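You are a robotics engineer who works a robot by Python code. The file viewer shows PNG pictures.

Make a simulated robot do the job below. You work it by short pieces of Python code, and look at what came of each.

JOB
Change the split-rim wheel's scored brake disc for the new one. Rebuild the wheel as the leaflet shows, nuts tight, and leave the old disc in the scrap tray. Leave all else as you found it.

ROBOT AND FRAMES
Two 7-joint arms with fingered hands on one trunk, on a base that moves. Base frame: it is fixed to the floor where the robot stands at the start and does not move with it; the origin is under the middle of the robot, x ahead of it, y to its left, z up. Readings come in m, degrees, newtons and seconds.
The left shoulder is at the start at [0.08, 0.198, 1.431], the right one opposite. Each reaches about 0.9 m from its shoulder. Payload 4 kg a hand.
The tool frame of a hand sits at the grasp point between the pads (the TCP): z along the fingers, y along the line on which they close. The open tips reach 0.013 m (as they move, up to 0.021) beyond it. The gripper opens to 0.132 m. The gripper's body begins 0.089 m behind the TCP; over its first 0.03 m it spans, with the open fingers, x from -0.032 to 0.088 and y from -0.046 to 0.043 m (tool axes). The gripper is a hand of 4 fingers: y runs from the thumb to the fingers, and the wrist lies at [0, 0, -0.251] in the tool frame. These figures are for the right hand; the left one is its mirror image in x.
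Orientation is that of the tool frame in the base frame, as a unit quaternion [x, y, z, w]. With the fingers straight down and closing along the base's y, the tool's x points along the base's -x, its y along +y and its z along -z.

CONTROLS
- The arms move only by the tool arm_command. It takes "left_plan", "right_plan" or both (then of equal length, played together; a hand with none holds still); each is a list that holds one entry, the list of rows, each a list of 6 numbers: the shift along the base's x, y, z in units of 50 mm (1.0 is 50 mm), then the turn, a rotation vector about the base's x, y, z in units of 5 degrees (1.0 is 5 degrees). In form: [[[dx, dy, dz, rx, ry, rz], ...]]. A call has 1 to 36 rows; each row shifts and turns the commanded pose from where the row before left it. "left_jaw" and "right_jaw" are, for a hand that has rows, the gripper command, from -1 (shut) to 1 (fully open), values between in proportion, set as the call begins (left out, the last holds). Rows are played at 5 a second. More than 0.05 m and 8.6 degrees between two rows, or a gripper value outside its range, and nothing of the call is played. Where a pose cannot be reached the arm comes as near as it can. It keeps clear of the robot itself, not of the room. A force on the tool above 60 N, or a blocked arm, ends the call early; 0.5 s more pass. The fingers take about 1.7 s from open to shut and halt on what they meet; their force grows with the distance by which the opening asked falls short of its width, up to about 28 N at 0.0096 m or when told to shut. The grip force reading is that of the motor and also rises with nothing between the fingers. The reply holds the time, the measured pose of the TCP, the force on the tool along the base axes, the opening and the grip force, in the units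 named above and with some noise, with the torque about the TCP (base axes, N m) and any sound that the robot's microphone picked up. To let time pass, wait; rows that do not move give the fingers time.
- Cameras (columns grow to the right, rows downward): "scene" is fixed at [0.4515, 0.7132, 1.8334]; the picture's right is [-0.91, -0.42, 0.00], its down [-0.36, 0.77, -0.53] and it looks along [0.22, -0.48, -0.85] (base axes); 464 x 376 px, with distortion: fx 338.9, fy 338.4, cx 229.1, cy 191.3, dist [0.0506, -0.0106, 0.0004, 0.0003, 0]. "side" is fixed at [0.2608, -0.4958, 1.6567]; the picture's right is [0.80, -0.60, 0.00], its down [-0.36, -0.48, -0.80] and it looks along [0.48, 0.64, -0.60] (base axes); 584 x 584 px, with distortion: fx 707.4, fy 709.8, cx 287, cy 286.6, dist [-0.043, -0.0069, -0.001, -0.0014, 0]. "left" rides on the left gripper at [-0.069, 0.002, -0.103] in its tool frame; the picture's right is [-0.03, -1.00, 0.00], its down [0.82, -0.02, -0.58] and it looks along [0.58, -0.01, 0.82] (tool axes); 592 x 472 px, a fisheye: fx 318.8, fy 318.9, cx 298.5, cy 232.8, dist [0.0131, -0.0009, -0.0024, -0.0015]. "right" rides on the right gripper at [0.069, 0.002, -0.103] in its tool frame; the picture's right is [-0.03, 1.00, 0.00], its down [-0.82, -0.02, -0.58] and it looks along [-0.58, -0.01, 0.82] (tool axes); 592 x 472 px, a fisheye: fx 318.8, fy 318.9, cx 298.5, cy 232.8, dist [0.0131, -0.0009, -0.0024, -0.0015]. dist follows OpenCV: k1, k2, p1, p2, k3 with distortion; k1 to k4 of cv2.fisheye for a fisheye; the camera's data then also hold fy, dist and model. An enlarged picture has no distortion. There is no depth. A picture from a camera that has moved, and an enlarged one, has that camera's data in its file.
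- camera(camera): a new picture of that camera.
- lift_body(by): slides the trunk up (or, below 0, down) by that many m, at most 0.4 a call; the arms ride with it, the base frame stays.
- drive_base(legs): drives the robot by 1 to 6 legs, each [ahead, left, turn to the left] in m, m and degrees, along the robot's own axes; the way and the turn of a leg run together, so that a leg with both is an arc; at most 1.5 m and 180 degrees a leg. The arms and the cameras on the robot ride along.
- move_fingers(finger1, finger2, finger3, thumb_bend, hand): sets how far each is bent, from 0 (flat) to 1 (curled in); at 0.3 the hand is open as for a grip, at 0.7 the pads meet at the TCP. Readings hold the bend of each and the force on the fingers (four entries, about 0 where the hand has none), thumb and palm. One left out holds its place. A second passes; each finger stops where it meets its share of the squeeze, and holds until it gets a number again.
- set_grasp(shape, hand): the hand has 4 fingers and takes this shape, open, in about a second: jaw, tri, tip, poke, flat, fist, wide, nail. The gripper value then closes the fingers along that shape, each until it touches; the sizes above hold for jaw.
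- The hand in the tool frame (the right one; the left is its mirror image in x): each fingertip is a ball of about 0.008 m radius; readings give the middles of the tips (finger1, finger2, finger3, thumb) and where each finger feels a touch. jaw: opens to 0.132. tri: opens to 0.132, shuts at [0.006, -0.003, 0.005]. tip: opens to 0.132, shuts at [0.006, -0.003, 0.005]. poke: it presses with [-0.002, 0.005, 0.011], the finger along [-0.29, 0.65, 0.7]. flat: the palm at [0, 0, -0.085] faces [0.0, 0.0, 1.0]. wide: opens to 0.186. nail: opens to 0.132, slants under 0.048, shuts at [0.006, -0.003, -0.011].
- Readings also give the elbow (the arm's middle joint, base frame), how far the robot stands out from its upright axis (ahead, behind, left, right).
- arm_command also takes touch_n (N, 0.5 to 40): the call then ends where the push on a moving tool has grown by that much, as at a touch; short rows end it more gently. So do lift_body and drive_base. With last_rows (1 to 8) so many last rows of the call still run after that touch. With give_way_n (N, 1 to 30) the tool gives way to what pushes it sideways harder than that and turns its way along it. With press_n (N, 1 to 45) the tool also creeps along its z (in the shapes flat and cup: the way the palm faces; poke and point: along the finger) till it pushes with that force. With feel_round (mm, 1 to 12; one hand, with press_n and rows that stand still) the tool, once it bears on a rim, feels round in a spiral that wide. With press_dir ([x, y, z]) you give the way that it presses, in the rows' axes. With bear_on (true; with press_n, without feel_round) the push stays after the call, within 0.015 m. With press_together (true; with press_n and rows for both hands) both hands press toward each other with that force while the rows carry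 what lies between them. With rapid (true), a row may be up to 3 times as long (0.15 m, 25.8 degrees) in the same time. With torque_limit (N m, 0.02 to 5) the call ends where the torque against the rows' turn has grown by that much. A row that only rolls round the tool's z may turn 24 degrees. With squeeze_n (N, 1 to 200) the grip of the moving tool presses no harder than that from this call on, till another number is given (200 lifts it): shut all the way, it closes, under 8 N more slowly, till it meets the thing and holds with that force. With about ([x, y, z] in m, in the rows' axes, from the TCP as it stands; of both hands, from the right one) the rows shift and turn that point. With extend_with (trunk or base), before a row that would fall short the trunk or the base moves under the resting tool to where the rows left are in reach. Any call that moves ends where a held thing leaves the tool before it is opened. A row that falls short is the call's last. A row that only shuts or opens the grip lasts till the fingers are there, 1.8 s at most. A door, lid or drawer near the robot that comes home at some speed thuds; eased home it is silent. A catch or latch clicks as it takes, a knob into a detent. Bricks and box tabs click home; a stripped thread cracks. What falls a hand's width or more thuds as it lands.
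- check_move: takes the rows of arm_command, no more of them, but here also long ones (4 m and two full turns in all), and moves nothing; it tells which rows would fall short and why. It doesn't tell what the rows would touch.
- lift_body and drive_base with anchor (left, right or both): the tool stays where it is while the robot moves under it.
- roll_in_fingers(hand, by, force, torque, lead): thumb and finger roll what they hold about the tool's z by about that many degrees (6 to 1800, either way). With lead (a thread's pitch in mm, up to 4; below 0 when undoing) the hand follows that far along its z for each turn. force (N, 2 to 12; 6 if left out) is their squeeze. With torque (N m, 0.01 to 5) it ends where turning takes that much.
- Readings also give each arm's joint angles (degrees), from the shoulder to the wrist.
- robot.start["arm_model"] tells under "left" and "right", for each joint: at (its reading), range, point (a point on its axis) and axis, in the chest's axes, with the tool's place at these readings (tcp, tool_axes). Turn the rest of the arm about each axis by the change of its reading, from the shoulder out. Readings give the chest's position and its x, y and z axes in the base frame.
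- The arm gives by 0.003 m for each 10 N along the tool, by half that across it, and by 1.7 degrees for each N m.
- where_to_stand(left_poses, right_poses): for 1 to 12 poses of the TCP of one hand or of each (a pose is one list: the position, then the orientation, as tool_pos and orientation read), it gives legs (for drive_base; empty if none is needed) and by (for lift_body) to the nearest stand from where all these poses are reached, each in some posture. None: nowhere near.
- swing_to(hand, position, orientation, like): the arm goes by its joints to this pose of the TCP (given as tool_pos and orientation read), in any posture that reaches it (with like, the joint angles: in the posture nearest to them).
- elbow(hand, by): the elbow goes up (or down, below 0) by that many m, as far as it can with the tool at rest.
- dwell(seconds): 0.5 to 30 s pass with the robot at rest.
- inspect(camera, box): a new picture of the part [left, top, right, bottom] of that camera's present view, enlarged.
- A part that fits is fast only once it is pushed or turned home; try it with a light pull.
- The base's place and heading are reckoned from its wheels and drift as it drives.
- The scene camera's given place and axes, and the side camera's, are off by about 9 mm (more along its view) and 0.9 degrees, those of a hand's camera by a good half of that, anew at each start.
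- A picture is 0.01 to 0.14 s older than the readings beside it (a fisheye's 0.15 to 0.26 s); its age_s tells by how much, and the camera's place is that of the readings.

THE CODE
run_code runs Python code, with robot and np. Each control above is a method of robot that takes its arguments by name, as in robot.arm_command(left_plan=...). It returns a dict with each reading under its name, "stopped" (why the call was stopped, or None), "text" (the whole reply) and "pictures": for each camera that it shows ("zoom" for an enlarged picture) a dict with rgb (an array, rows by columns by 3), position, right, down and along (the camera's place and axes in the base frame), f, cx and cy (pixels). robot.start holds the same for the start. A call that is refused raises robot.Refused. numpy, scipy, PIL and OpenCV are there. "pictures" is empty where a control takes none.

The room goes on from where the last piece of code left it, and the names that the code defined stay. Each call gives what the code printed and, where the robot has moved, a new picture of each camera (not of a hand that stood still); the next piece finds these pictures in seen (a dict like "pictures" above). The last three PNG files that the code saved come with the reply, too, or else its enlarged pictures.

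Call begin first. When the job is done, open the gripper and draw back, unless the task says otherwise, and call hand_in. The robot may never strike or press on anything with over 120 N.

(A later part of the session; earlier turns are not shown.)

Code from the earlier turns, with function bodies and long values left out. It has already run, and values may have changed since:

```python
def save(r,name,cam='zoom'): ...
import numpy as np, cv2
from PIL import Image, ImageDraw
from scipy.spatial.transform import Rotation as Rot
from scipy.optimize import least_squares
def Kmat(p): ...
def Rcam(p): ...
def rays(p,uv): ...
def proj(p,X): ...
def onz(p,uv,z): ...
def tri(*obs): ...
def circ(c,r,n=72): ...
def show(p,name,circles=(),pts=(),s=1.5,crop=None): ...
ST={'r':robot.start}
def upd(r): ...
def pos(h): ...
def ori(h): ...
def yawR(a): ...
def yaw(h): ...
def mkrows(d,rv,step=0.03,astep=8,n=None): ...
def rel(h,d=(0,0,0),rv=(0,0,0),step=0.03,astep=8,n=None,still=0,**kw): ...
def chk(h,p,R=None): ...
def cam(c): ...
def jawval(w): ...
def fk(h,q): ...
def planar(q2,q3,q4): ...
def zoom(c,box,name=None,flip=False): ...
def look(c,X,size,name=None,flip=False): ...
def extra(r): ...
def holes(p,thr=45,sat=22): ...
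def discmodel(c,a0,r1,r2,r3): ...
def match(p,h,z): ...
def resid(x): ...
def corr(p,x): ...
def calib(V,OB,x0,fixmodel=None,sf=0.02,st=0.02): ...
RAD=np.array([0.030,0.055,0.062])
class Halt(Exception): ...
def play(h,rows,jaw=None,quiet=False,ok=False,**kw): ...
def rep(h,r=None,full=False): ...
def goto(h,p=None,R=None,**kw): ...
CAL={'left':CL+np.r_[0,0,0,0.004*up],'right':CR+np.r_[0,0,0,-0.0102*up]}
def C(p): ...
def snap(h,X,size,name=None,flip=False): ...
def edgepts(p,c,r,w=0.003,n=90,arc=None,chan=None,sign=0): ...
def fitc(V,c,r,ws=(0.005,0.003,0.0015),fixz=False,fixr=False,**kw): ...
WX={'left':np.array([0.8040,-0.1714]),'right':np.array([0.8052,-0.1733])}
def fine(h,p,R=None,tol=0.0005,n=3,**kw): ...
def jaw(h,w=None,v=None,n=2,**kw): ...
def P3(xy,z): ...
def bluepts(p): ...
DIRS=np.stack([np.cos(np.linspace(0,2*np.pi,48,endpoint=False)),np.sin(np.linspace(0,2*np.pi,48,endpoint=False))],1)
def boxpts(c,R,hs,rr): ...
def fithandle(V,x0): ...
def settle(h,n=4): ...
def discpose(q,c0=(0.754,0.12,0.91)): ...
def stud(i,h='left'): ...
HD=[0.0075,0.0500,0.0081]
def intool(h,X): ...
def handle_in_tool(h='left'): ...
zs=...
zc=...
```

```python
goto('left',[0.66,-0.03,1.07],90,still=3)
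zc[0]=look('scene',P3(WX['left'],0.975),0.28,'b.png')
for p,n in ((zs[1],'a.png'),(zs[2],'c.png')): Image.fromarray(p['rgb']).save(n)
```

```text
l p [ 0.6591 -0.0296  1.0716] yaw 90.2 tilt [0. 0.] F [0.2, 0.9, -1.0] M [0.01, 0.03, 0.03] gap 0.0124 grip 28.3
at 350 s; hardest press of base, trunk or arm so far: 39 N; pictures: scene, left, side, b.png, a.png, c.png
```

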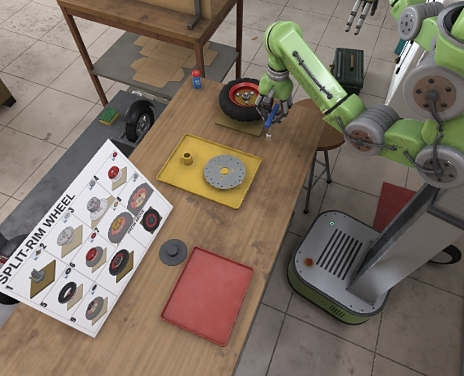

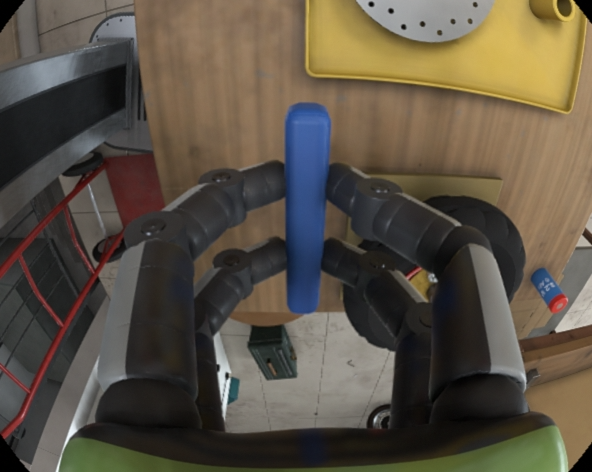

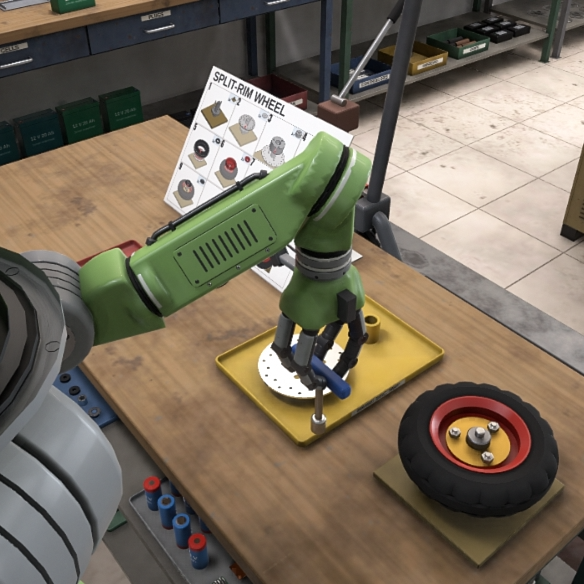

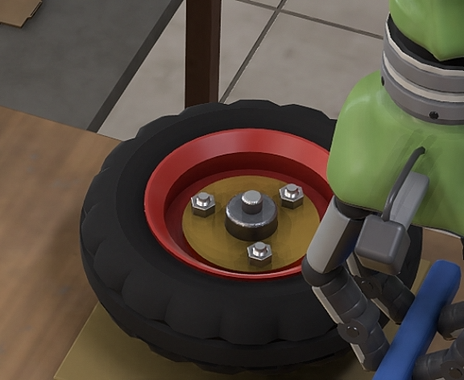

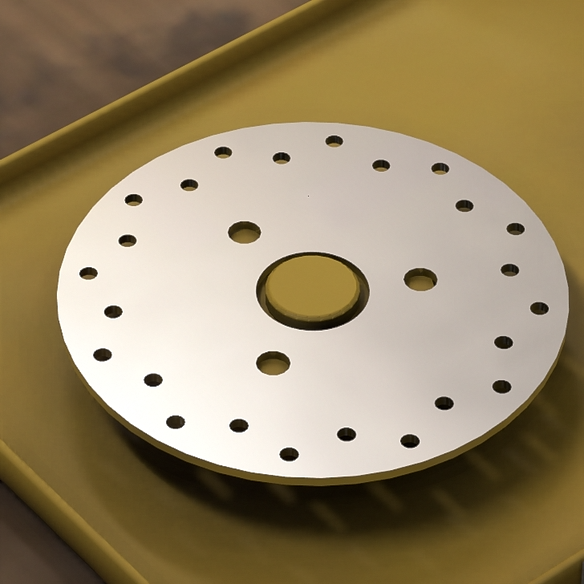

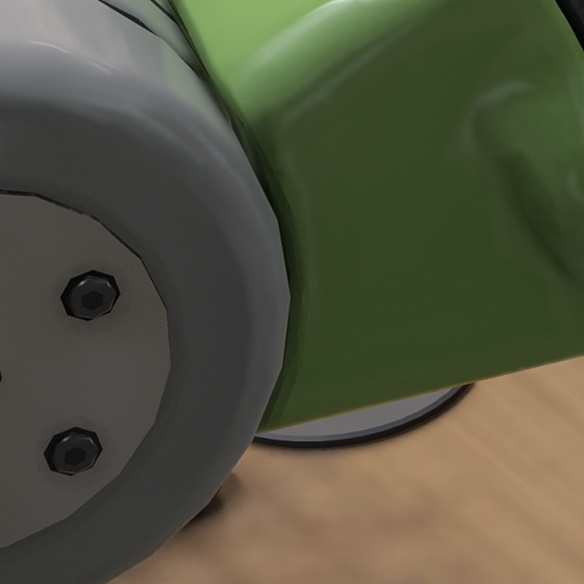

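```python
DM=discmodel(np.array([0.753,0.1195,0.9095]),90.9,*RAD)
def near(p,uv,z=0.9095,sh=(0,0)):
    X=onz(p,uv,z)[:,:2]-sh; return DM[np.linalg.norm(X[:,None]-DM[None,:,:2],axis=2).argmin(1)]
def fitcam(obs,s=(0.016,0.009)):
    def f(x): return np.concatenate([((proj(corr(p,x),X)-np.array(uv))/p['f']*np.linalg.norm(X[0]-p['position'])*1000/w).ravel() for p,uv,X,w in obs]+[x[:3]/s[0],x[3:]/s[1]])
    r=least_squares(f,np.zeros(6),x_scale=[.01]*6); print(np.degrees(r.x[:3]),r.x[3:]*1000); print(r.fun.round(1)); return r.x
WP=np.array([P3(stud(0),0.979),P3(stud(1),0.979),P3(stud(2),0.979),P3(WX['left'],0.989)])
uv=[(244.5,232.5),(420.5,279.5),(273,363),(334,141),(539.5,308.5),(289,454.5),(88.5,273)]
sh=onz(zs[1],[(313,291)],0.9095)[:2]-DM[0,:2]
CAL['side']=fitcam([(zs[0],[(393,212),(165.5,242.5),(358,390),(311,247)],WP,0.3),(zs[1],uv,near(zs[1],uv,sh=sh),1.0)])
uv=[(217.5,178.5),(298.5,208),(227,252.5),(264,128.5),(353,226),(231,301),(143,200)]
sh=onz(zc[1],[(248,212.5)],0.9095)[:2]-DM[0,:2]
CAL['scene']=fitcam([(zc[0],[(203,197),(259.5,246),(291.5,188),(252,195.5)],WP,0.4),(zc[1],uv,near(zc[1],uv,sh=sh),1.0),(zc[1],[(30,121)],np.array([[0.8935,0.1227,0.9235]]),1.0)])
goto('left',[0.78,-0.04,1.09],90,quiet=True)
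SV=[]
tiles=[]
for a in (90,0,180,270):
    goto('left',[0.78,-0.04,1.09],a,still=6)
    X=pos('left')-[0,0,0.095]
    p1=snap('side',X,0.10); p2=snap('scene',X,0.25); SV.append((pos('left'),ori('left'),p1,p2))
def crop(p,X,size,out=290,marks=()):
    uv=proj(p,X)[0]; w=size/np.linalg.norm(X-p['position'])*p['f']/2; s=out/(2*w)
    M=np.array([[s,0,out/2-0.5-s*uv[0]],[0,s,out/2-0.5-s*uv[1]]])
    q=dict(p); q['rgb']=cv2.warpAffine(np.asarray(p['rgb']).astype(np.uint8),M,(out,out),flags=cv2.INTER_CUBIC); q['f']=p['f']*s; q['cx']=p['cx']*s+M[0,2]; q['cy']=p['cy']*s+M[1,2]
    return q
def draw(q,circles=(),pts=()):
    im=np.ascontiguousarray(q['rgb']).copy(); cols=[(0,255,0),(0,255,255),(255,255,0),(255,0,255)]
    for i,cr in enumerate(circles):
        X=circ(cr[0],cr[1],36) if len(cr)==2 else cr
        for u,v in proj(q,X): cv2.circle(im,(int(round(u*16)),int(round(v*16))),12,cols[i%4],-1,cv2.LINE_AA,4)
    for X in pts:
        u,v=proj(q,X)[0]; cv2.drawMarker(im,(int(round(u)),int(round(v))),(0,255,0),cv2.MARKER_CROSS,9,1)
    return im
def grid(ims,name,nc):
    rows=[np.hstack(ims[i:i+nc]) for i in range(0,len(ims),nc)]; Image.fromarray(np.vstack(rows)).save(name)
ims=[]
for k in (2,3):
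    for v in SV:
        X=v[0]+v[1].apply([0,0,0.100]); q=crop(v[k],X,0.045); ims.append(draw(q,[(v[0]+v[1].apply([0,0,0.110]),0.0095),(v[0]+v[1].apply([0,0,0.090]),0.0095)]))
grid(ims,'a.png',4)
```

```text
[-0.4867 -0.5292  0.0537] [ 5.6452 -8.7845 -5.5938]
[-0.2  0.2  0.1 -0.9 -0.6 -0.7  1.   1.2  0.1 -0.2 -0.1  0.3 -0.4  0.1  0.5  0.  -0.3  0.5 -0.8  0.2 -0.  -0.3 -0.5 -0.6  0.1  0.6 -1.  -0.6]
[ 0.6303 -0.3034  0.1467] [-2.5456  0.6948  1.7399]
[ 0.1 -1.4 -0.4  0.   0.2  0.  -0.1  1.2  0.4  0.4  0.4  0.1 -0.5 -0.6  0.5  0.5  0.3  0.  -0.8 -0.1  0.1 -0.4  0.2  0.5  0.7 -0.3  0.2 -0.3  0.1
  0.2]
l p [ 0.7805 -0.0398  1.0887] yaw 89.7 tilt [0. 0.] F [-1.0, -0.7, -0.7] M [0.01, 0.01, 0.01] gap 0.0124 grip 27.9 
l p [ 0.7803 -0.0394  1.0917] yaw 0.5 tilt [-0.1 -0.1] F [0.7, 0.6, -1.3] M [-0.01, 0.01, 0.0] gap 0.0125 grip 28.2 
l p [ 0.779  -0.0397  1.0885] yaw -179.9 tilt [0.1 0.2] F [0.9, 0.1, -1.1] M [0.03, 0.01, 0.02] gap 0.0125 grip 28.0 
l p [ 0.7799 -0.0397  1.0886] yaw -90.2 tilt [-0.2  0.3] F [0.6, 0.7, -2.1] M [0.01, 0.01, 0.03] gap 0.0125 grip 28.2
at 368 s; hardest press of base, trunk or arm so far: 39 N; pictures: scene, left, side, a.png
```

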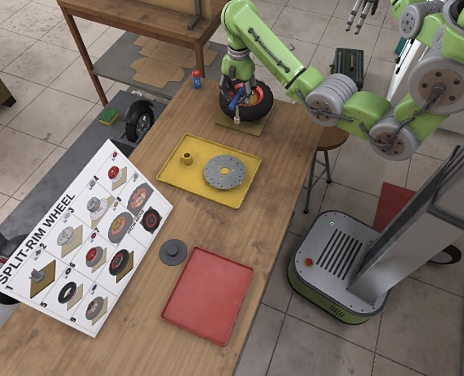

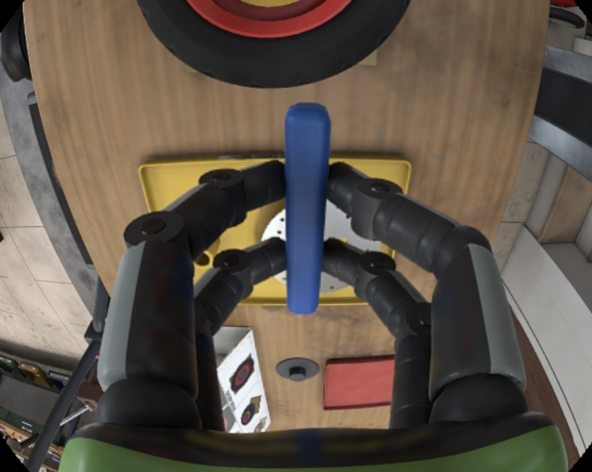

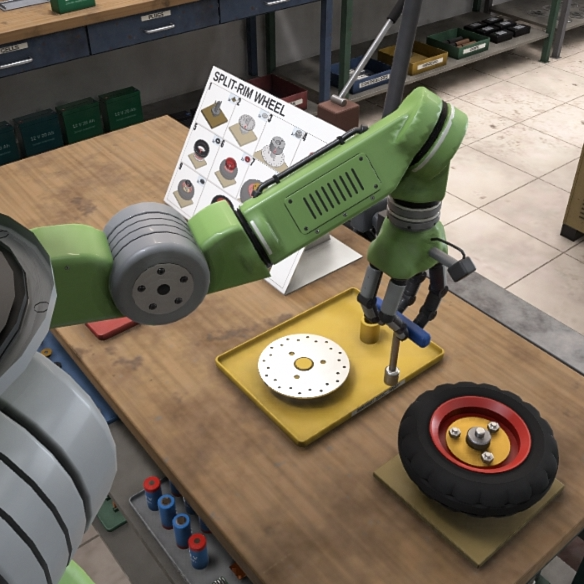

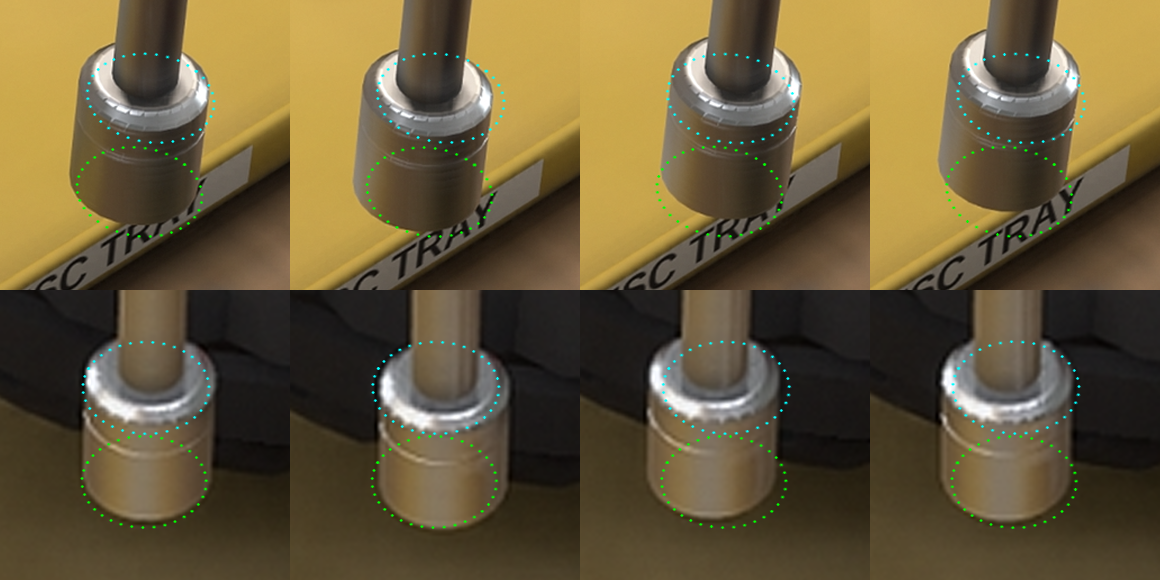

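```python
SOCK=np.array([0.0012,0.0002,0.108])
def sock(): return pos('left')+ori('left').apply(SOCK)
def sock_to(xy,z,a,**kw):
    return goto('left',P3(xy,z)-yawR(a).apply(SOCK),a,**kw)
def sockview(i,name='a.png'):
    X=P3(stud(i),0.982); s=sock(); ims=[]
    for c,sz in (('side',0.11),('scene',0.25)):
        p=snap(c,X,sz); q=crop(p,X,0.06,out=480); ims.append(draw(q,[(s,0.010),(P3(stud(i),0.9755),0.0075)]))
    grid(ims,name,2); print('socket',s,'err mm',(s[:2]-stud(i))*1000)
goto('left',[0.78,-0.04,1.12],quiet=True)
sock_to(stud(2),1.012,120,quiet=True); sock_to(stud(2),1.0,-28,still=3,quiet=True)
sock_to(stud(2),0.984,-28,step=0.005,still=5); rep('left',full=True); sockview(2)
```

```text
l p [ 0.7912 -0.1988  1.0932] yaw -28.0 tilt [0.2 0.3] F [0.5, 0.0, -1.5] M [-0.02, -0.02, -0.01] gap 0.0124 grip 28.2 
l p [ 0.7912 -0.1988  1.0932] yaw -28.0 tilt [0.2 0.3] F [0.5, 0.0, -1.5] M [-0.02, -0.02, -0.01] gap 0.0124 grip 28.2 
  ff [23.9, 25.7, 25.6, 0.1, 24.1, 0.0] bend [0.67, 0.68, 0.68, 0.66] tips [[-0.0185, 0.0133, 0.0046], [0.0179, 0.0134, 0.003], [0.0181, -0.0115, 0.0046], [-0.0177, -0.0117, 0.0044]] q [-22.1, 33.4, 62.0, 9.0, 131.9, 131.3, -134.0]
socket [ 0.7906 -0.1975  0.9852] err mm [-0.061   1.1298]
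at 381 s; hardest press of base, trunk or arm so far: 39 N; pictures: scene, left, side, a.png
```

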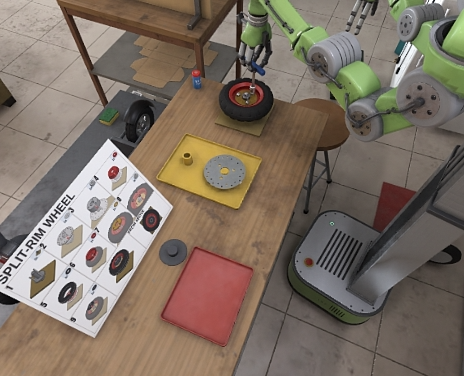

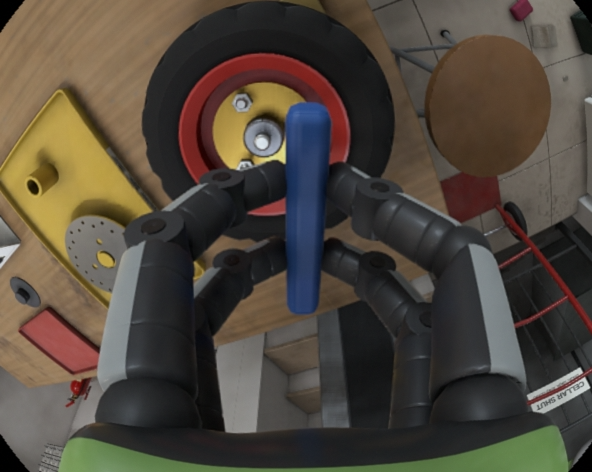

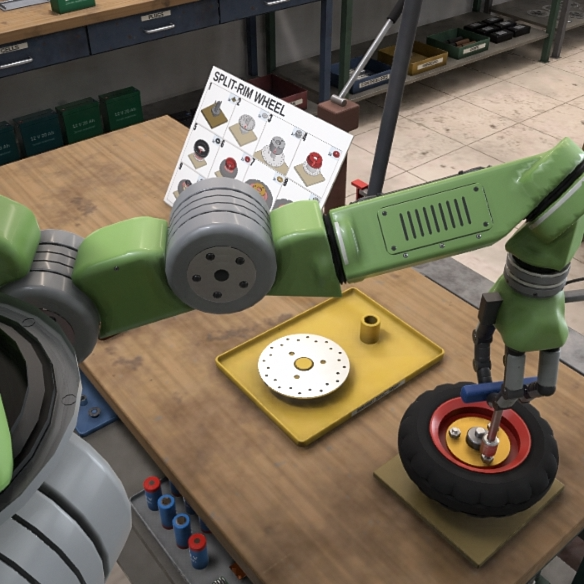

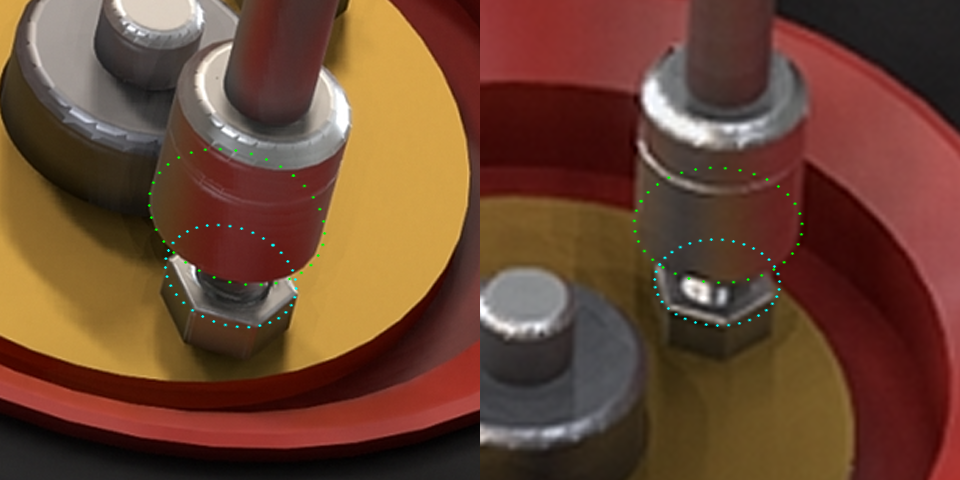

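```python
sock_to(stud(2),0.980,-28,step=0.003,still=3)
print(sock(),(sock()[:2]-stud(2))*1000)
r=rel('left',(0,0,-0.013),step=0.001,touch_n=4); print(sock())
r=play('left',[[0]*6]*4,press_n=4); print(sock()); sockview(2)
```

```text
l p [ 0.7918 -0.2009  1.0867] yaw -28.2 tilt [-0.1 -0.4] F [0.3, 1.0, -1.7] M [0.02, 0.0, -0.02] gap 0.0124 grip 27.9 
[ 0.7906 -0.201   0.9787] [-0.0354 -2.3808]
  > stopped in row 13 (left hand): the force on the tool changed by as much as was asked; the commanded pose now lies on the row's line, as far along as the tool got
l p [ 0.7916 -0.2003  1.0763] yaw -28.2 tilt [-0.1 -0.4] F [0.0, -0.6, 0.3] M [-0.02, -0.05, 0.01] gap 0.0125 grip 28.0 STOP
[ 0.7904 -0.2004  0.9683]
l p [ 0.7914 -0.2007  1.0761] yaw -28.1 tilt [ 0.1 -0.5] F [-0.2, -0.4, 3.9] M [0.03, 0.03, 0.0] gap 0.0126 grip 28.0 
[ 0.7906 -0.2009  0.9681]
socket [ 0.7906 -0.2009  0.9681] err mm [-0.017 -2.288]
at 386 s; hardest press of base, trunk or arm so far: 39 N; pictures: scene, left, side, a.png
```

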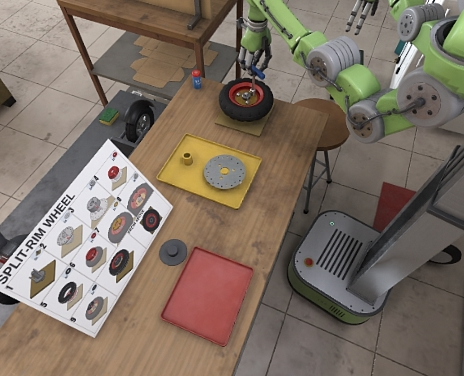

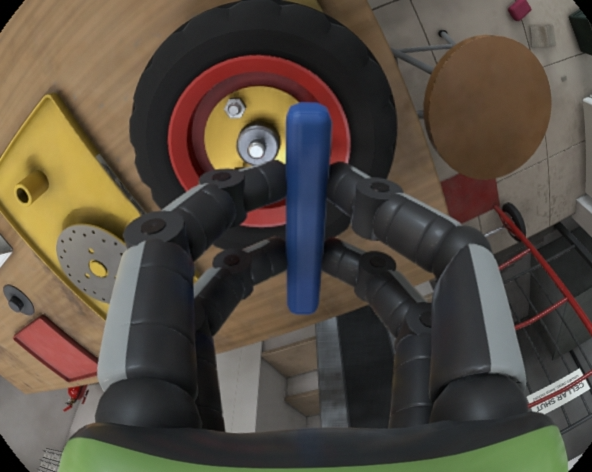

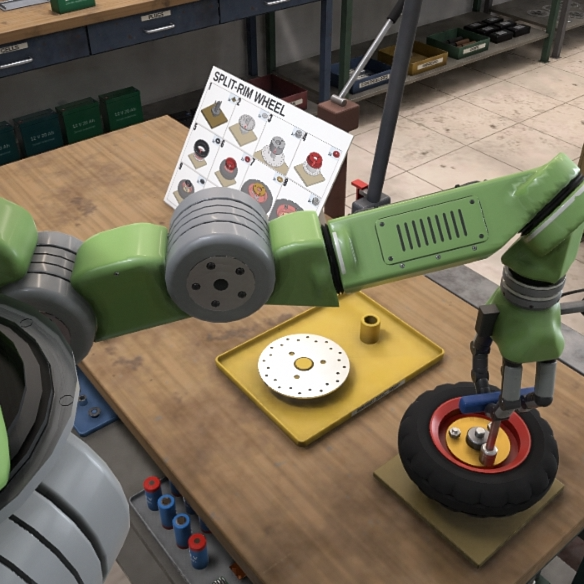

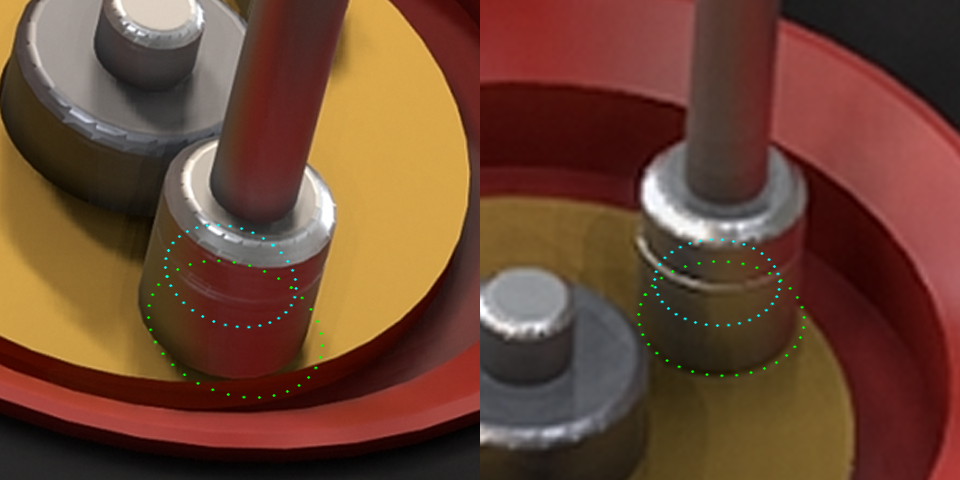

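```python
import re,ast
def cmdpos(h):
    out=[]
    for k in range(4):
        d=(k-1.5)*0.00025; t=robot.check_move(**{h+'_plan':[[[d/0.05]*3+[0,0,0]]]})['text']
        out.append(np.mean(ast.literal_eval(re.search(r'\(base frame\): (\[\[.*\]\])',t).group(1)),0))
    return np.mean(out,0)-ori(h).apply(np.mean(ST['r'][h+'_fingertips'],0))
print(cmdpos('left'),pos('left'),cmdpos('right'),pos('right'))
rel('left',(0,0.001,0),still=2); print(cmdpos('left'),pos('left'))
def turn(deg,step=3,**kw):
    kw.setdefault('about',[float(x) for x in ori('left').apply(SOCK)*[1,1,0]])
    return rel('left',(0,0,kw.pop('dz',0)),(0,0,deg),astep=step,**kw)
for k in range(6):
    r=turn(6,step=2,torque_limit=1.5); print('   ',r['left_finger forces'],r['left_fingertips'])
    if r['stopped']: break
sockview(2); print(handle_in_tool())
```

```text
[ 0.7908 -0.2004  1.0752] [ 0.7914 -0.2007  1.0761] [ 0.534  -0.6604  1.051 ] [ 0.5338 -0.6616  1.0496]
l p [ 0.7917 -0.2007  1.0771] yaw -28.1 tilt [-0.  -0.5] F [0.2, -1.1, 2.8] M [-0.03, -0.01, 0.01] gap 0.0126 grip 28.0 
[ 0.7908 -0.1994  1.0752] [ 0.7917 -0.2007  1.0771]
l p [ 0.7915 -0.2009  1.0771] yaw -22.0 tilt [ 0.2 -0.5] F [0.8, -1.1, 2.9] M [0.01, -0.05, -0.11] gap 0.0126 grip 28.1 
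    [24.2, 27.0, 25.5, 0.1, 26.2, 0.0] [[-0.0184, 0.0131, 0.0048], [0.0179, 0.0134, 0.003], [0.0181, -0.0115, 0.0046], [-0.0177, -0.0117, 0.0044]]
l p [ 0.7915 -0.2012  1.077 ] yaw -16.4 tilt [ 0.4 -0.5] F [0.9, -0.8, 3.7] M [0.01, -0.04, -0.1] gap 0.0126 grip 27.7 
    [24.3, 27.5, 25.6, 0.0, 26.3, 0.0] [[-0.0184, 0.0131, 0.0048], [0.0179, 0.0134, 0.003], [0.0181, -0.0115, 0.0046], [-0.0177, -0.0117, 0.0044]]
l p [ 0.7924 -0.1984  1.0762] yaw -10.2 tilt [-0.  -0.3] F [1.1, -1.1, 2.5] M [-0.06, -0.05, -0.13] gap 0.0126 grip 28.6 
    [24.2, 27.2, 25.9, 0.1, 26.5, 0.0] [[-0.0184, 0.0131, 0.0048], [0.0179, 0.0134, 0.003], [0.0181, -0.0115, 0.0046], [-0.0177, -0.0117, 0.0044]]
l p [ 0.7919 -0.1992  1.0769] yaw -4.5 tilt [ 0.2 -0.2] F [0.2, -1.1, 2.1] M [-0.03, -0.02, -0.13] gap 0.0126 grip 28.0 
    [24.3, 27.2, 25.8, 0.1, 26.2, 0.0] [[-0.0184, 0.0131, 0.0048], [0.0179, 0.0134, 0.003], [0.0181, -0.0115, 0.0046], [-0.0177, -0.0117, 0.0044]]
l p [ 0.7921 -0.1992  1.0768] yaw 1.6 tilt [ 0.3 -0.2] F [0.3, -0.4, 4.3] M [-0.02, -0.02, -0.1] gap 0.0126 grip 28.0 
    [24.2, 27.4, 25.9, 0.1, 26.3, 0.0] [[-0.0184, 0.0131, 0.0048], [0.0179, 0.0134, 0.003], [0.0181, -0.0115, 0.0046], [-0.0177, -0.0117, 0.0044]]
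l p [ 0.792  -0.1993  1.0768] yaw 7.7 tilt [ 0.4 -0.1] F [0.8, -0.7, 4.5] M [-0.01, 0.01, -0.1] gap 0.0126 grip 28.2 
    [24.4, 27.4, 26.1, 0.0, 26.3, 0.1] [[-0.0184, 0.0131, 0.0048], [0.0179, 0.0134, 0.003], [0.0181, -0.0115, 0.0046], [-0.0177, -0.0117, 0.0044]]
socket [ 0.7914 -0.1994  0.9688] err mm [ 0.7828 -0.8213]
[ 2.6094  0.7087  0.6556  0.4224 -1.2076  0.6486]
at 392 s; hardest press of base, trunk or arm so far: 39 N; pictures: scene, left, side, a.png
```

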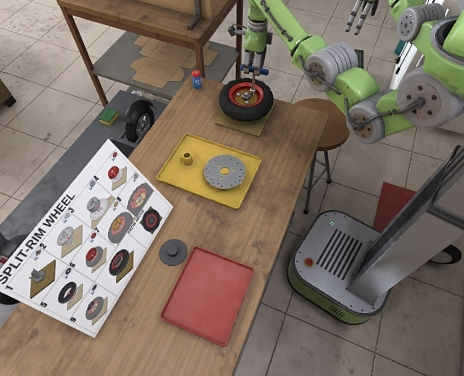

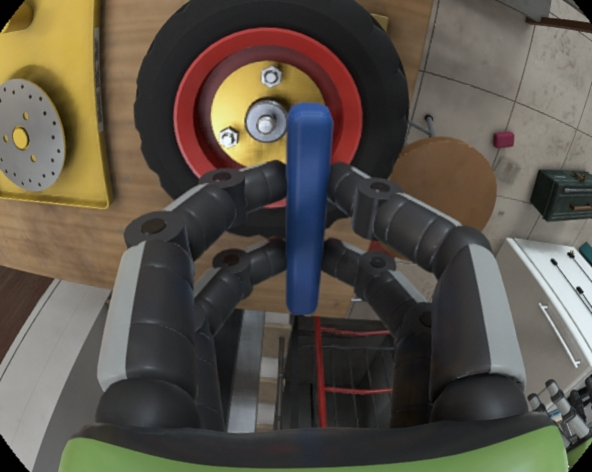

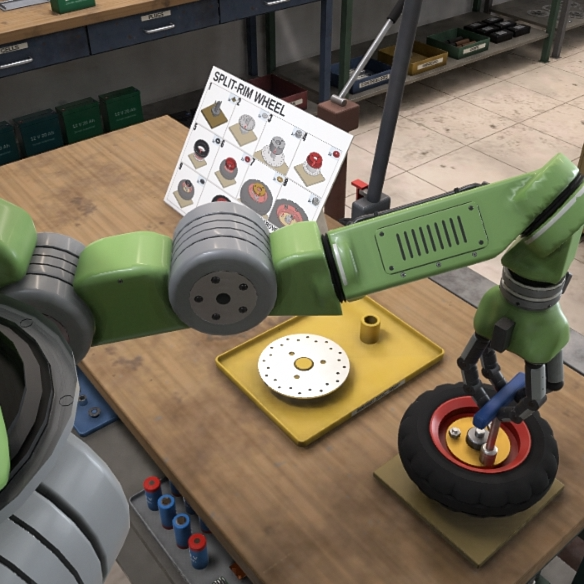

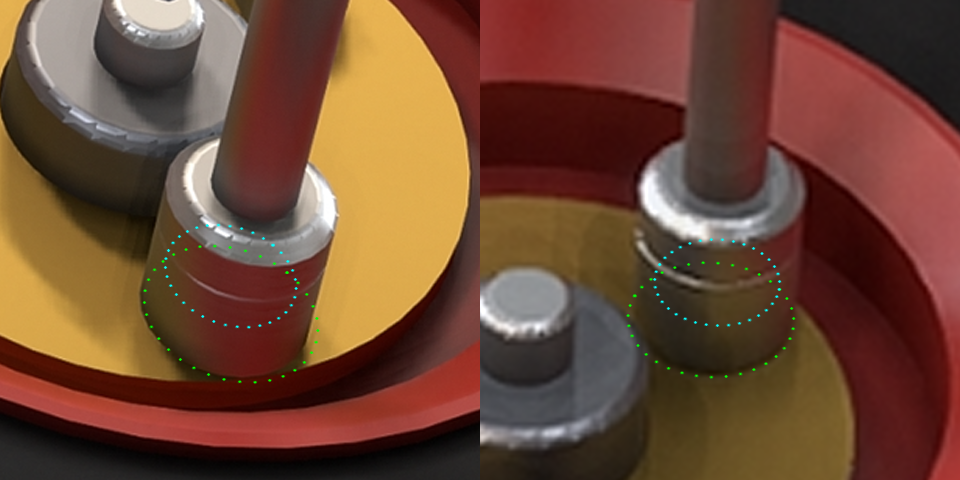

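```python
def log(r,h='left'): print('yaw %.0f q7 %.0f z %.4f'%(yaw(h),r[h+'_joint angles'][6],sock()[2]),'F',r[h+'_wrist_force'],'M',r[h+'_moment'],'STOP' if r['stopped'] else '')
for k in range(12):
    r=turn(20,step=5,torque_limit=1.0,quiet=True); log(r)
    if r['stopped'] or r['left_wrist_force'][2]>12: break
sockview(2)
```

```text
yaw 28 q7 -82 z 0.9689 F [0.7, -0.3, 2.6] M [-0.01, -0.07, -0.07] 
yaw 48 q7 -64 z 0.9678 F [0.3, 0.0, 2.9] M [0.02, 0.02, -0.11] 
yaw 68 q7 -46 z 0.9678 F [1.0, 0.7, 3.4] M [0.03, -0.01, -0.03] 
yaw 88 q7 -28 z 0.9677 F [0.4, 0.6, 4.6] M [-0.03, -0.01, -0.01] 
yaw 108 q7 -10 z 0.9669 F [1.0, 0.4, 3.5] M [-0.01, 0.0, -0.04] 
yaw 128 q7 7 z 0.9669 F [0.4, -0.5, 4.0] M [0.0, 0.03, 0.0] 
yaw 148 q7 24 z 0.9670 F [-0.5, 0.2, 2.7] M [0.02, 0.02, -0.04] 
yaw 168 q7 44 z 0.9669 F [-0.9, -0.2, 4.7] M [-0.05, 0.06, -0.01] 
yaw -172 q7 65 z 0.9696 F [-1.6, -0.5, 4.2] M [-0.03, 0.02, -0.02] 
yaw -152 q7 83 z 0.9696 F [-1.0, -0.4, 4.5] M [-0.03, 0.05, -0.05] 
yaw -132 q7 102 z 0.9697 F [-1.2, -1.0, 4.0] M [-0.11, 0.05, -0.03] 
yaw -112 q7 123 z 0.9685 F [-0.3, -0.3, 4.8] M [-0.1, 0.06, -0.04] 
socket [ 0.7907 -0.2002  0.9685] err mm [ 0.0401 -1.5741]
at 406 s; hardest press of base, trunk or arm so far: 39 N; pictures: scene, left, side, a.png
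```

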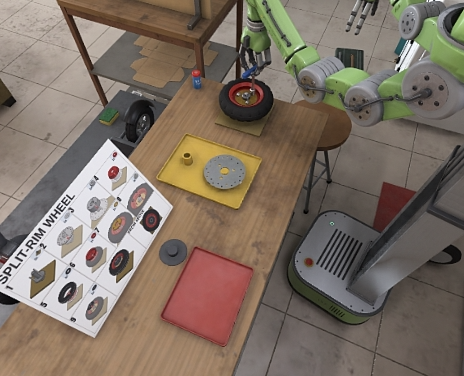

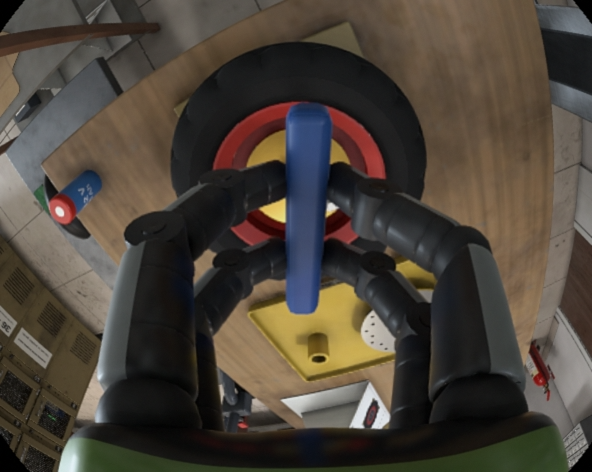

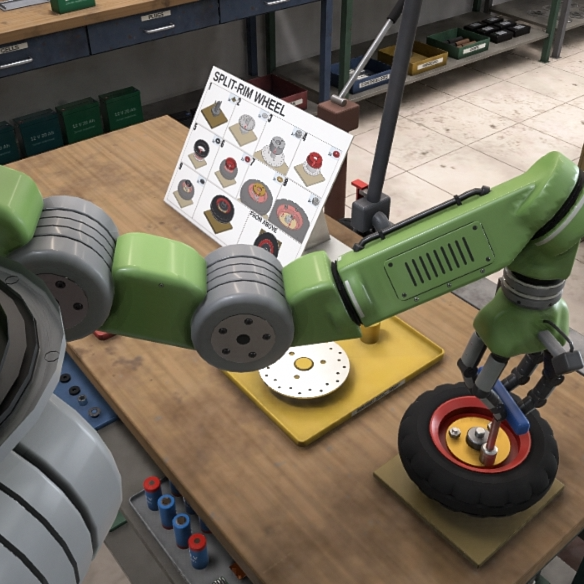

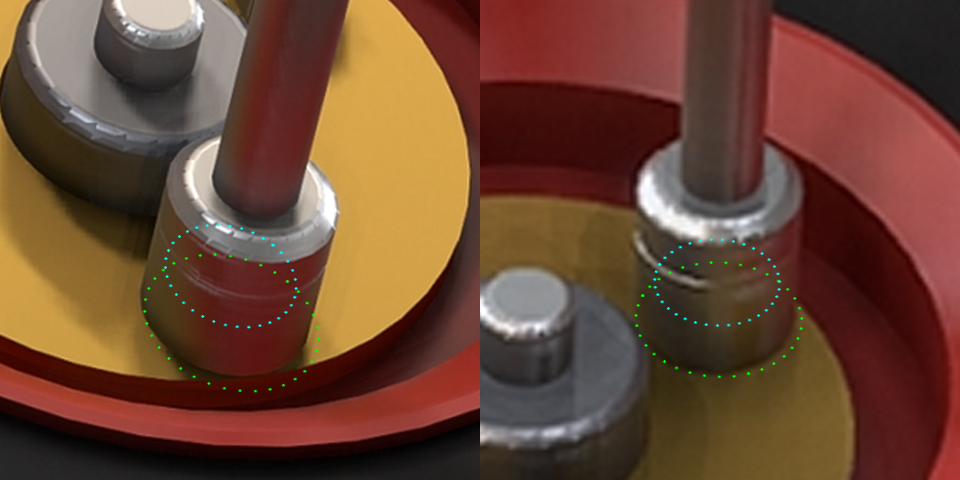

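```python
r=turn(24,step=5,torque_limit=1.0,quiet=True); log(r)
r=rel('left',(0,0,0.006),step=0.001); r=rel('left',(0,0,0.016),step=0.002,still=2)
def nutview(i,name='a.png',zs=(0.9692,0.9757)):
    X=P3(stud(i),0.980); ims=[]
    for c,sz in (('side',0.11),('scene',0.25)):
        p=snap(c,X,sz); q=crop(p,X,0.045,out=480); ims.append(draw(q,[(P3(stud(i),z),0.0075) for z in zs]))
    grid(ims,name,2)
nutview(2)
```

```text
yaw -88 q7 145 z 0.9684 F [0.2, -0.5, 6.4] M [-0.12, 0.05, -0.06] 
l p [ 0.79   -0.199   1.0815] yaw -88.2 tilt [-0.3 -0.5] F [0.1, -1.6, -2.7] M [-0.11, -0.02, 0.03] gap 0.0125 grip 27.6 
l p [ 0.789  -0.1991  1.0977] yaw -87.9 tilt [-0.5 -0.2] F [0.2, 0.4, -1.1] M [0.02, -0.02, 0.0] gap 0.0125 grip 28.0
at 411 s; hardest press of base, trunk or arm so far: 39 N; pictures: scene, left, side, a.png
```

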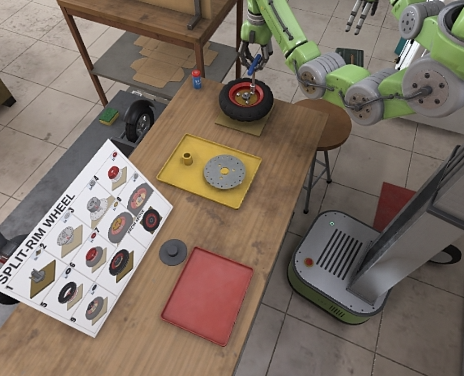

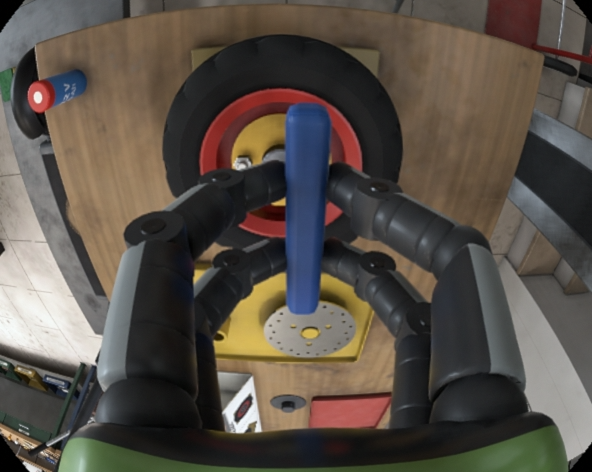

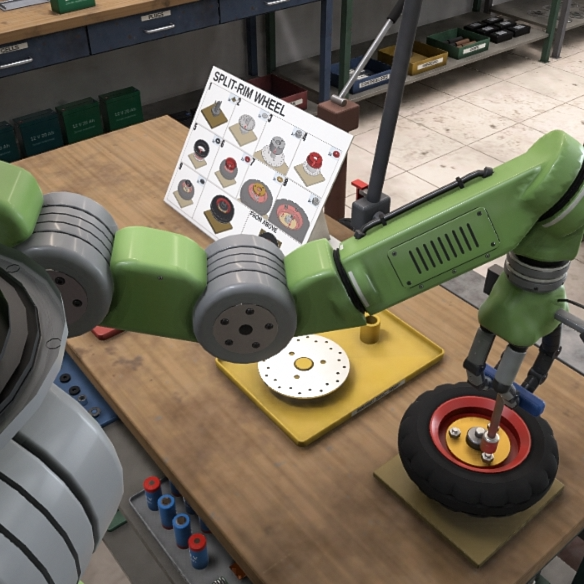

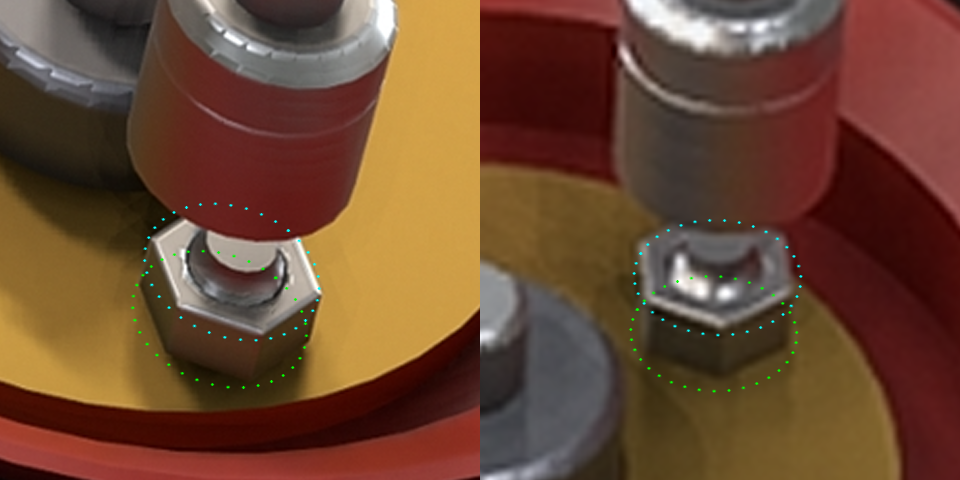

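```python
def uyaw(h):
    # unwrapped yaw from joint 7
    y=yaw(h); q7=ST['r'][h+'_joint angles'][6]; g=(q7+120) if h=='left' else (55-q7)
    return y+360*round((g-y)/360)
def go(h,p=None,a=None,tg=0.4,z=None,**kw):
    c=cmdpos(h); d=np.zeros(3) if p is None else np.asarray(p,float)-c
    if z is not None: d[2]=z-c[2]
    dy=0 if a is None else a-uyaw(h)
    zt=ori(h).apply([0,0,1]); e=np.degrees(np.cross(zt,[0,0,-1]))*(tg if np.hypot(*zt[:2])<0.02 else 1)
    step=kw.pop('step',0.03); astep=kw.pop('astep',8.3); still=kw.pop('still',0)
    n=max(1,int(np.ceil(max(np.linalg.norm(d)/step,abs(dy)/astep))))
    rows=mkrows(d,(0,0,dy),n=n)
    if np.linalg.norm(e)>0.05: rows=mkrows((0,0,0),e,astep=6)+rows
    return play(h,rows+[[0]*6]*still,**kw)
def sock_to(xy,z,a,**kw): return go('left',P3(xy,z)-yawR(a).apply(SOCK),a,**kw)
def engage(i,a,ztop=0.986,zgood=0.9725,dirn=1):
    if abs(uyaw('left')-a)>30: rel('left',(0,0,0),(0,0,a-uyaw('left')),astep=22,quiet=True)
    sock_to(stud(i),ztop,a,step=0.01,still=2,quiet=True)
    r=rel('left',(0,0,0.966-ztop),step=0.002,touch_n=3.5,quiet=True)
    z=sock()[2]; k=0
    while z>zgood and k<4:
        r=turn(15*dirn,step=3,press_n=3,quiet=True); z=sock()[2]; k+=1
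    print('engaged at z %.4f after %d tries, yaw %.0f'%(z,k,uyaw('left')),'err',((sock()[:2]-stud(i))*1000).round(1),'F',r['left_wrist_force'])
    return z<=zgood
def extra(r):
    known=('clock','left_','right_','trunk','robot x','stands out','chest','hardest','stops so far','left joints allow','right joints allow')
    for l in r['text'].split('\n'):
        if l and not l.startswith(known) and 'changed by as much as was asked' not in l: print('  >',l)
def stroke(i,a0=-28,a1=272):
    if not engage(i,a0): raise Halt('not engaged')
    go('left',None,None,z=pos('left')[2]+0.0005,quiet=True)
    n=3; d=(a1-uyaw('left'))/n
    for k in range(n):
        r=turn(d,step=8,torque_limit=0.6,quiet=True); log(r)
        if r['stopped']: raise Halt('torque')
        if r['left_wrist_force'][2]>5: rel('left',(0,0,0.0008),quiet=True)
    rel('left',(0,0,0.021),step=0.003,still=1,quiet=True); log(ST['r'])
for k in range(2):
    stroke(2); nutview(2,'s%d.png'%k)
```

```text
engaged at z 0.9779 after 4 tries, yaw 32 err [0.1 1. ] F [0.0, 0.3, 0.0]
Traceback (most recent call last):
  File "code51", line 40, in <module>
    stroke(2); nutview(2,'s%d.png'%k)
    ~~~~~~^^^
  File "code51", line 31, in stroke
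    if not engage(i,a0): raise Halt('not engaged')
                         ^^^^^^^^^^^^^^^^^^^^^^^^^
Halt: not engaged
at 423 s; hardest press of base, trunk or arm so far: 39 N; pictures: scene, left, side
```

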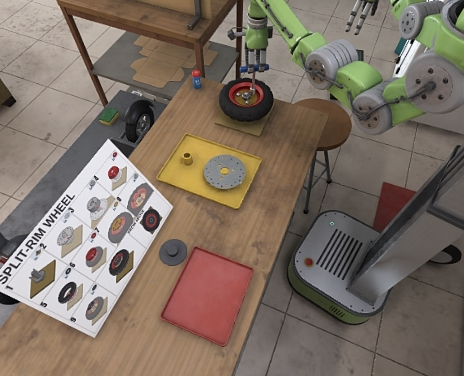

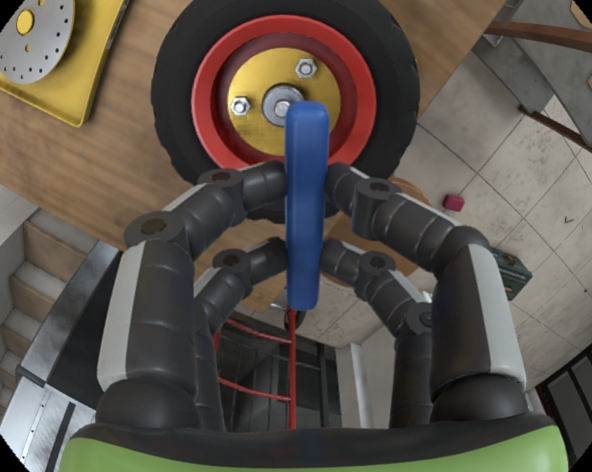

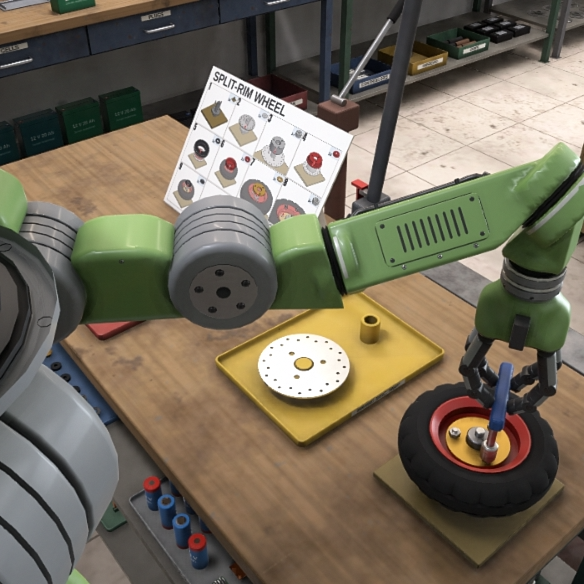

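```python
rep('left',full=True); print(handle_in_tool()); sockview(2); look('side',sock()+[0,0,0.05],0.2,'b.png'); print(cmdpos('left'))
```

```text
l p [ 0.7918 -0.1969  1.0859] yaw 32.0 tilt [ 0.  -0.1] F [0.0, 0.3, 0.0] M [-0.07, 0.06, -0.01] gap 0.0126 grip 28.1 
  ff [25.3, 27.5, 26.2, 0.1, 26.7, 0.0] bend [0.67, 0.68, 0.68, 0.66] tips [[-0.0182, 0.0131, 0.0052], [0.0179, 0.0134, 0.003], [0.0181, -0.0115, 0.0046], [-0.0184, -0.012, 0.0043]] q [-21.8, 30.6, 47.8, 28.4, 129.4, 135.5, -76.9]
[ 0.2667  2.1474  0.1944 -0.5596 -4.7873  2.0589]
socket [ 0.7907 -0.1976  0.9779] err mm [0.0728 1.0409]
[ 0.7918 -0.1983  1.085 ]
at 423 s; hardest press of base, trunk or arm so far: 39 N; pictures: scene, side, a.png, b.png
```

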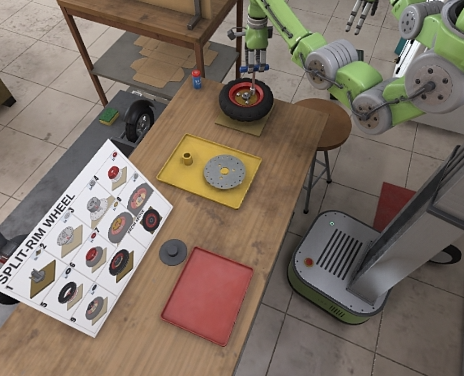

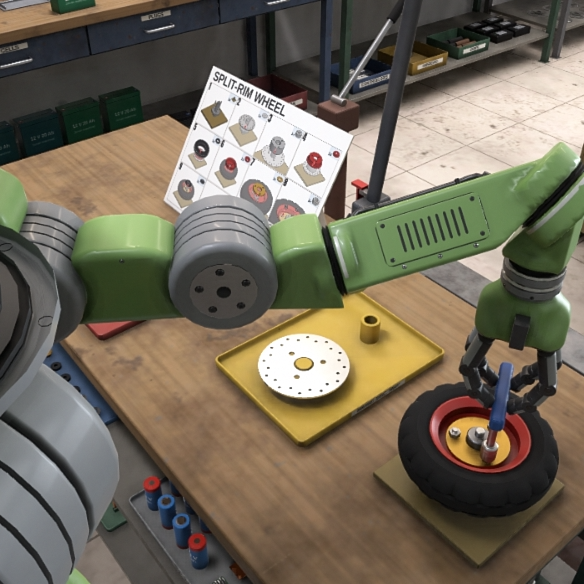

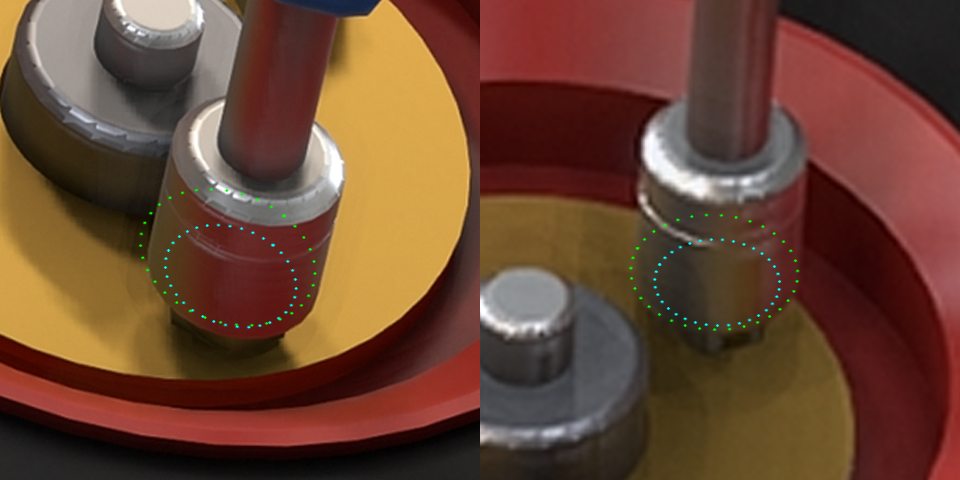

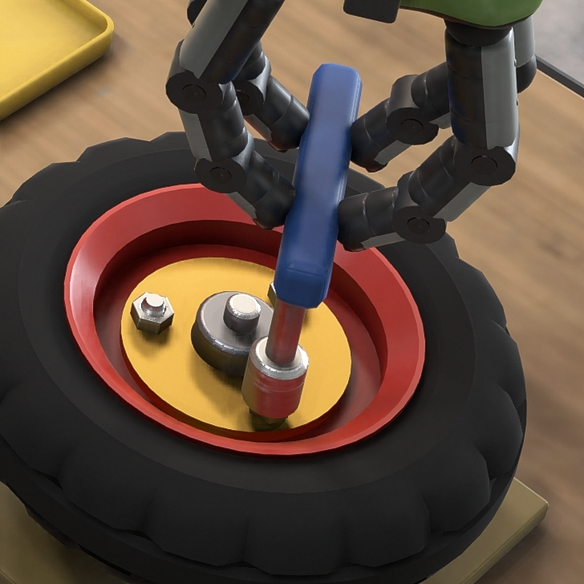

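```python
r=play('left',[[0]*6]*4,press_n=5,quiet=True); log(r)
for d in (-10,-10,-10,15,15):
    r=turn(d,step=2.5,press_n=5,quiet=True); log(r)
    if sock()[2]<0.9725: break
sockview(2)
```

```text
yaw 32 q7 -77 z 0.9777 F [-0.4, -0.4, 2.9] M [-0.09, 0.1, 0.01] 
yaw 22 q7 -86 z 0.9773 F [-0.5, 0.0, 3.3] M [-0.06, 0.08, 0.04] 
yaw 12 q7 -95 z 0.9782 F [0.0, -0.8, 4.0] M [-0.03, 0.1, -0.01] 
yaw 2 q7 -104 z 0.9780 F [-1.0, 0.3, 3.7] M [-0.01, -0.02, 0.03] 
yaw 17 q7 -91 z 0.9781 F [0.3, -0.2, 3.7] M [0.0, 0.0, -0.02] 
yaw 32 q7 -77 z 0.9782 F [-0.8, -0.6, 3.2] M [-0.04, 0.14, 0.0] 
socket [ 0.7906 -0.1986  0.9782] err mm [-0.0181 -0.0023]
at 431 s; hardest press of base, trunk or arm so far: 39 N; pictures: scene, side, a.png
```

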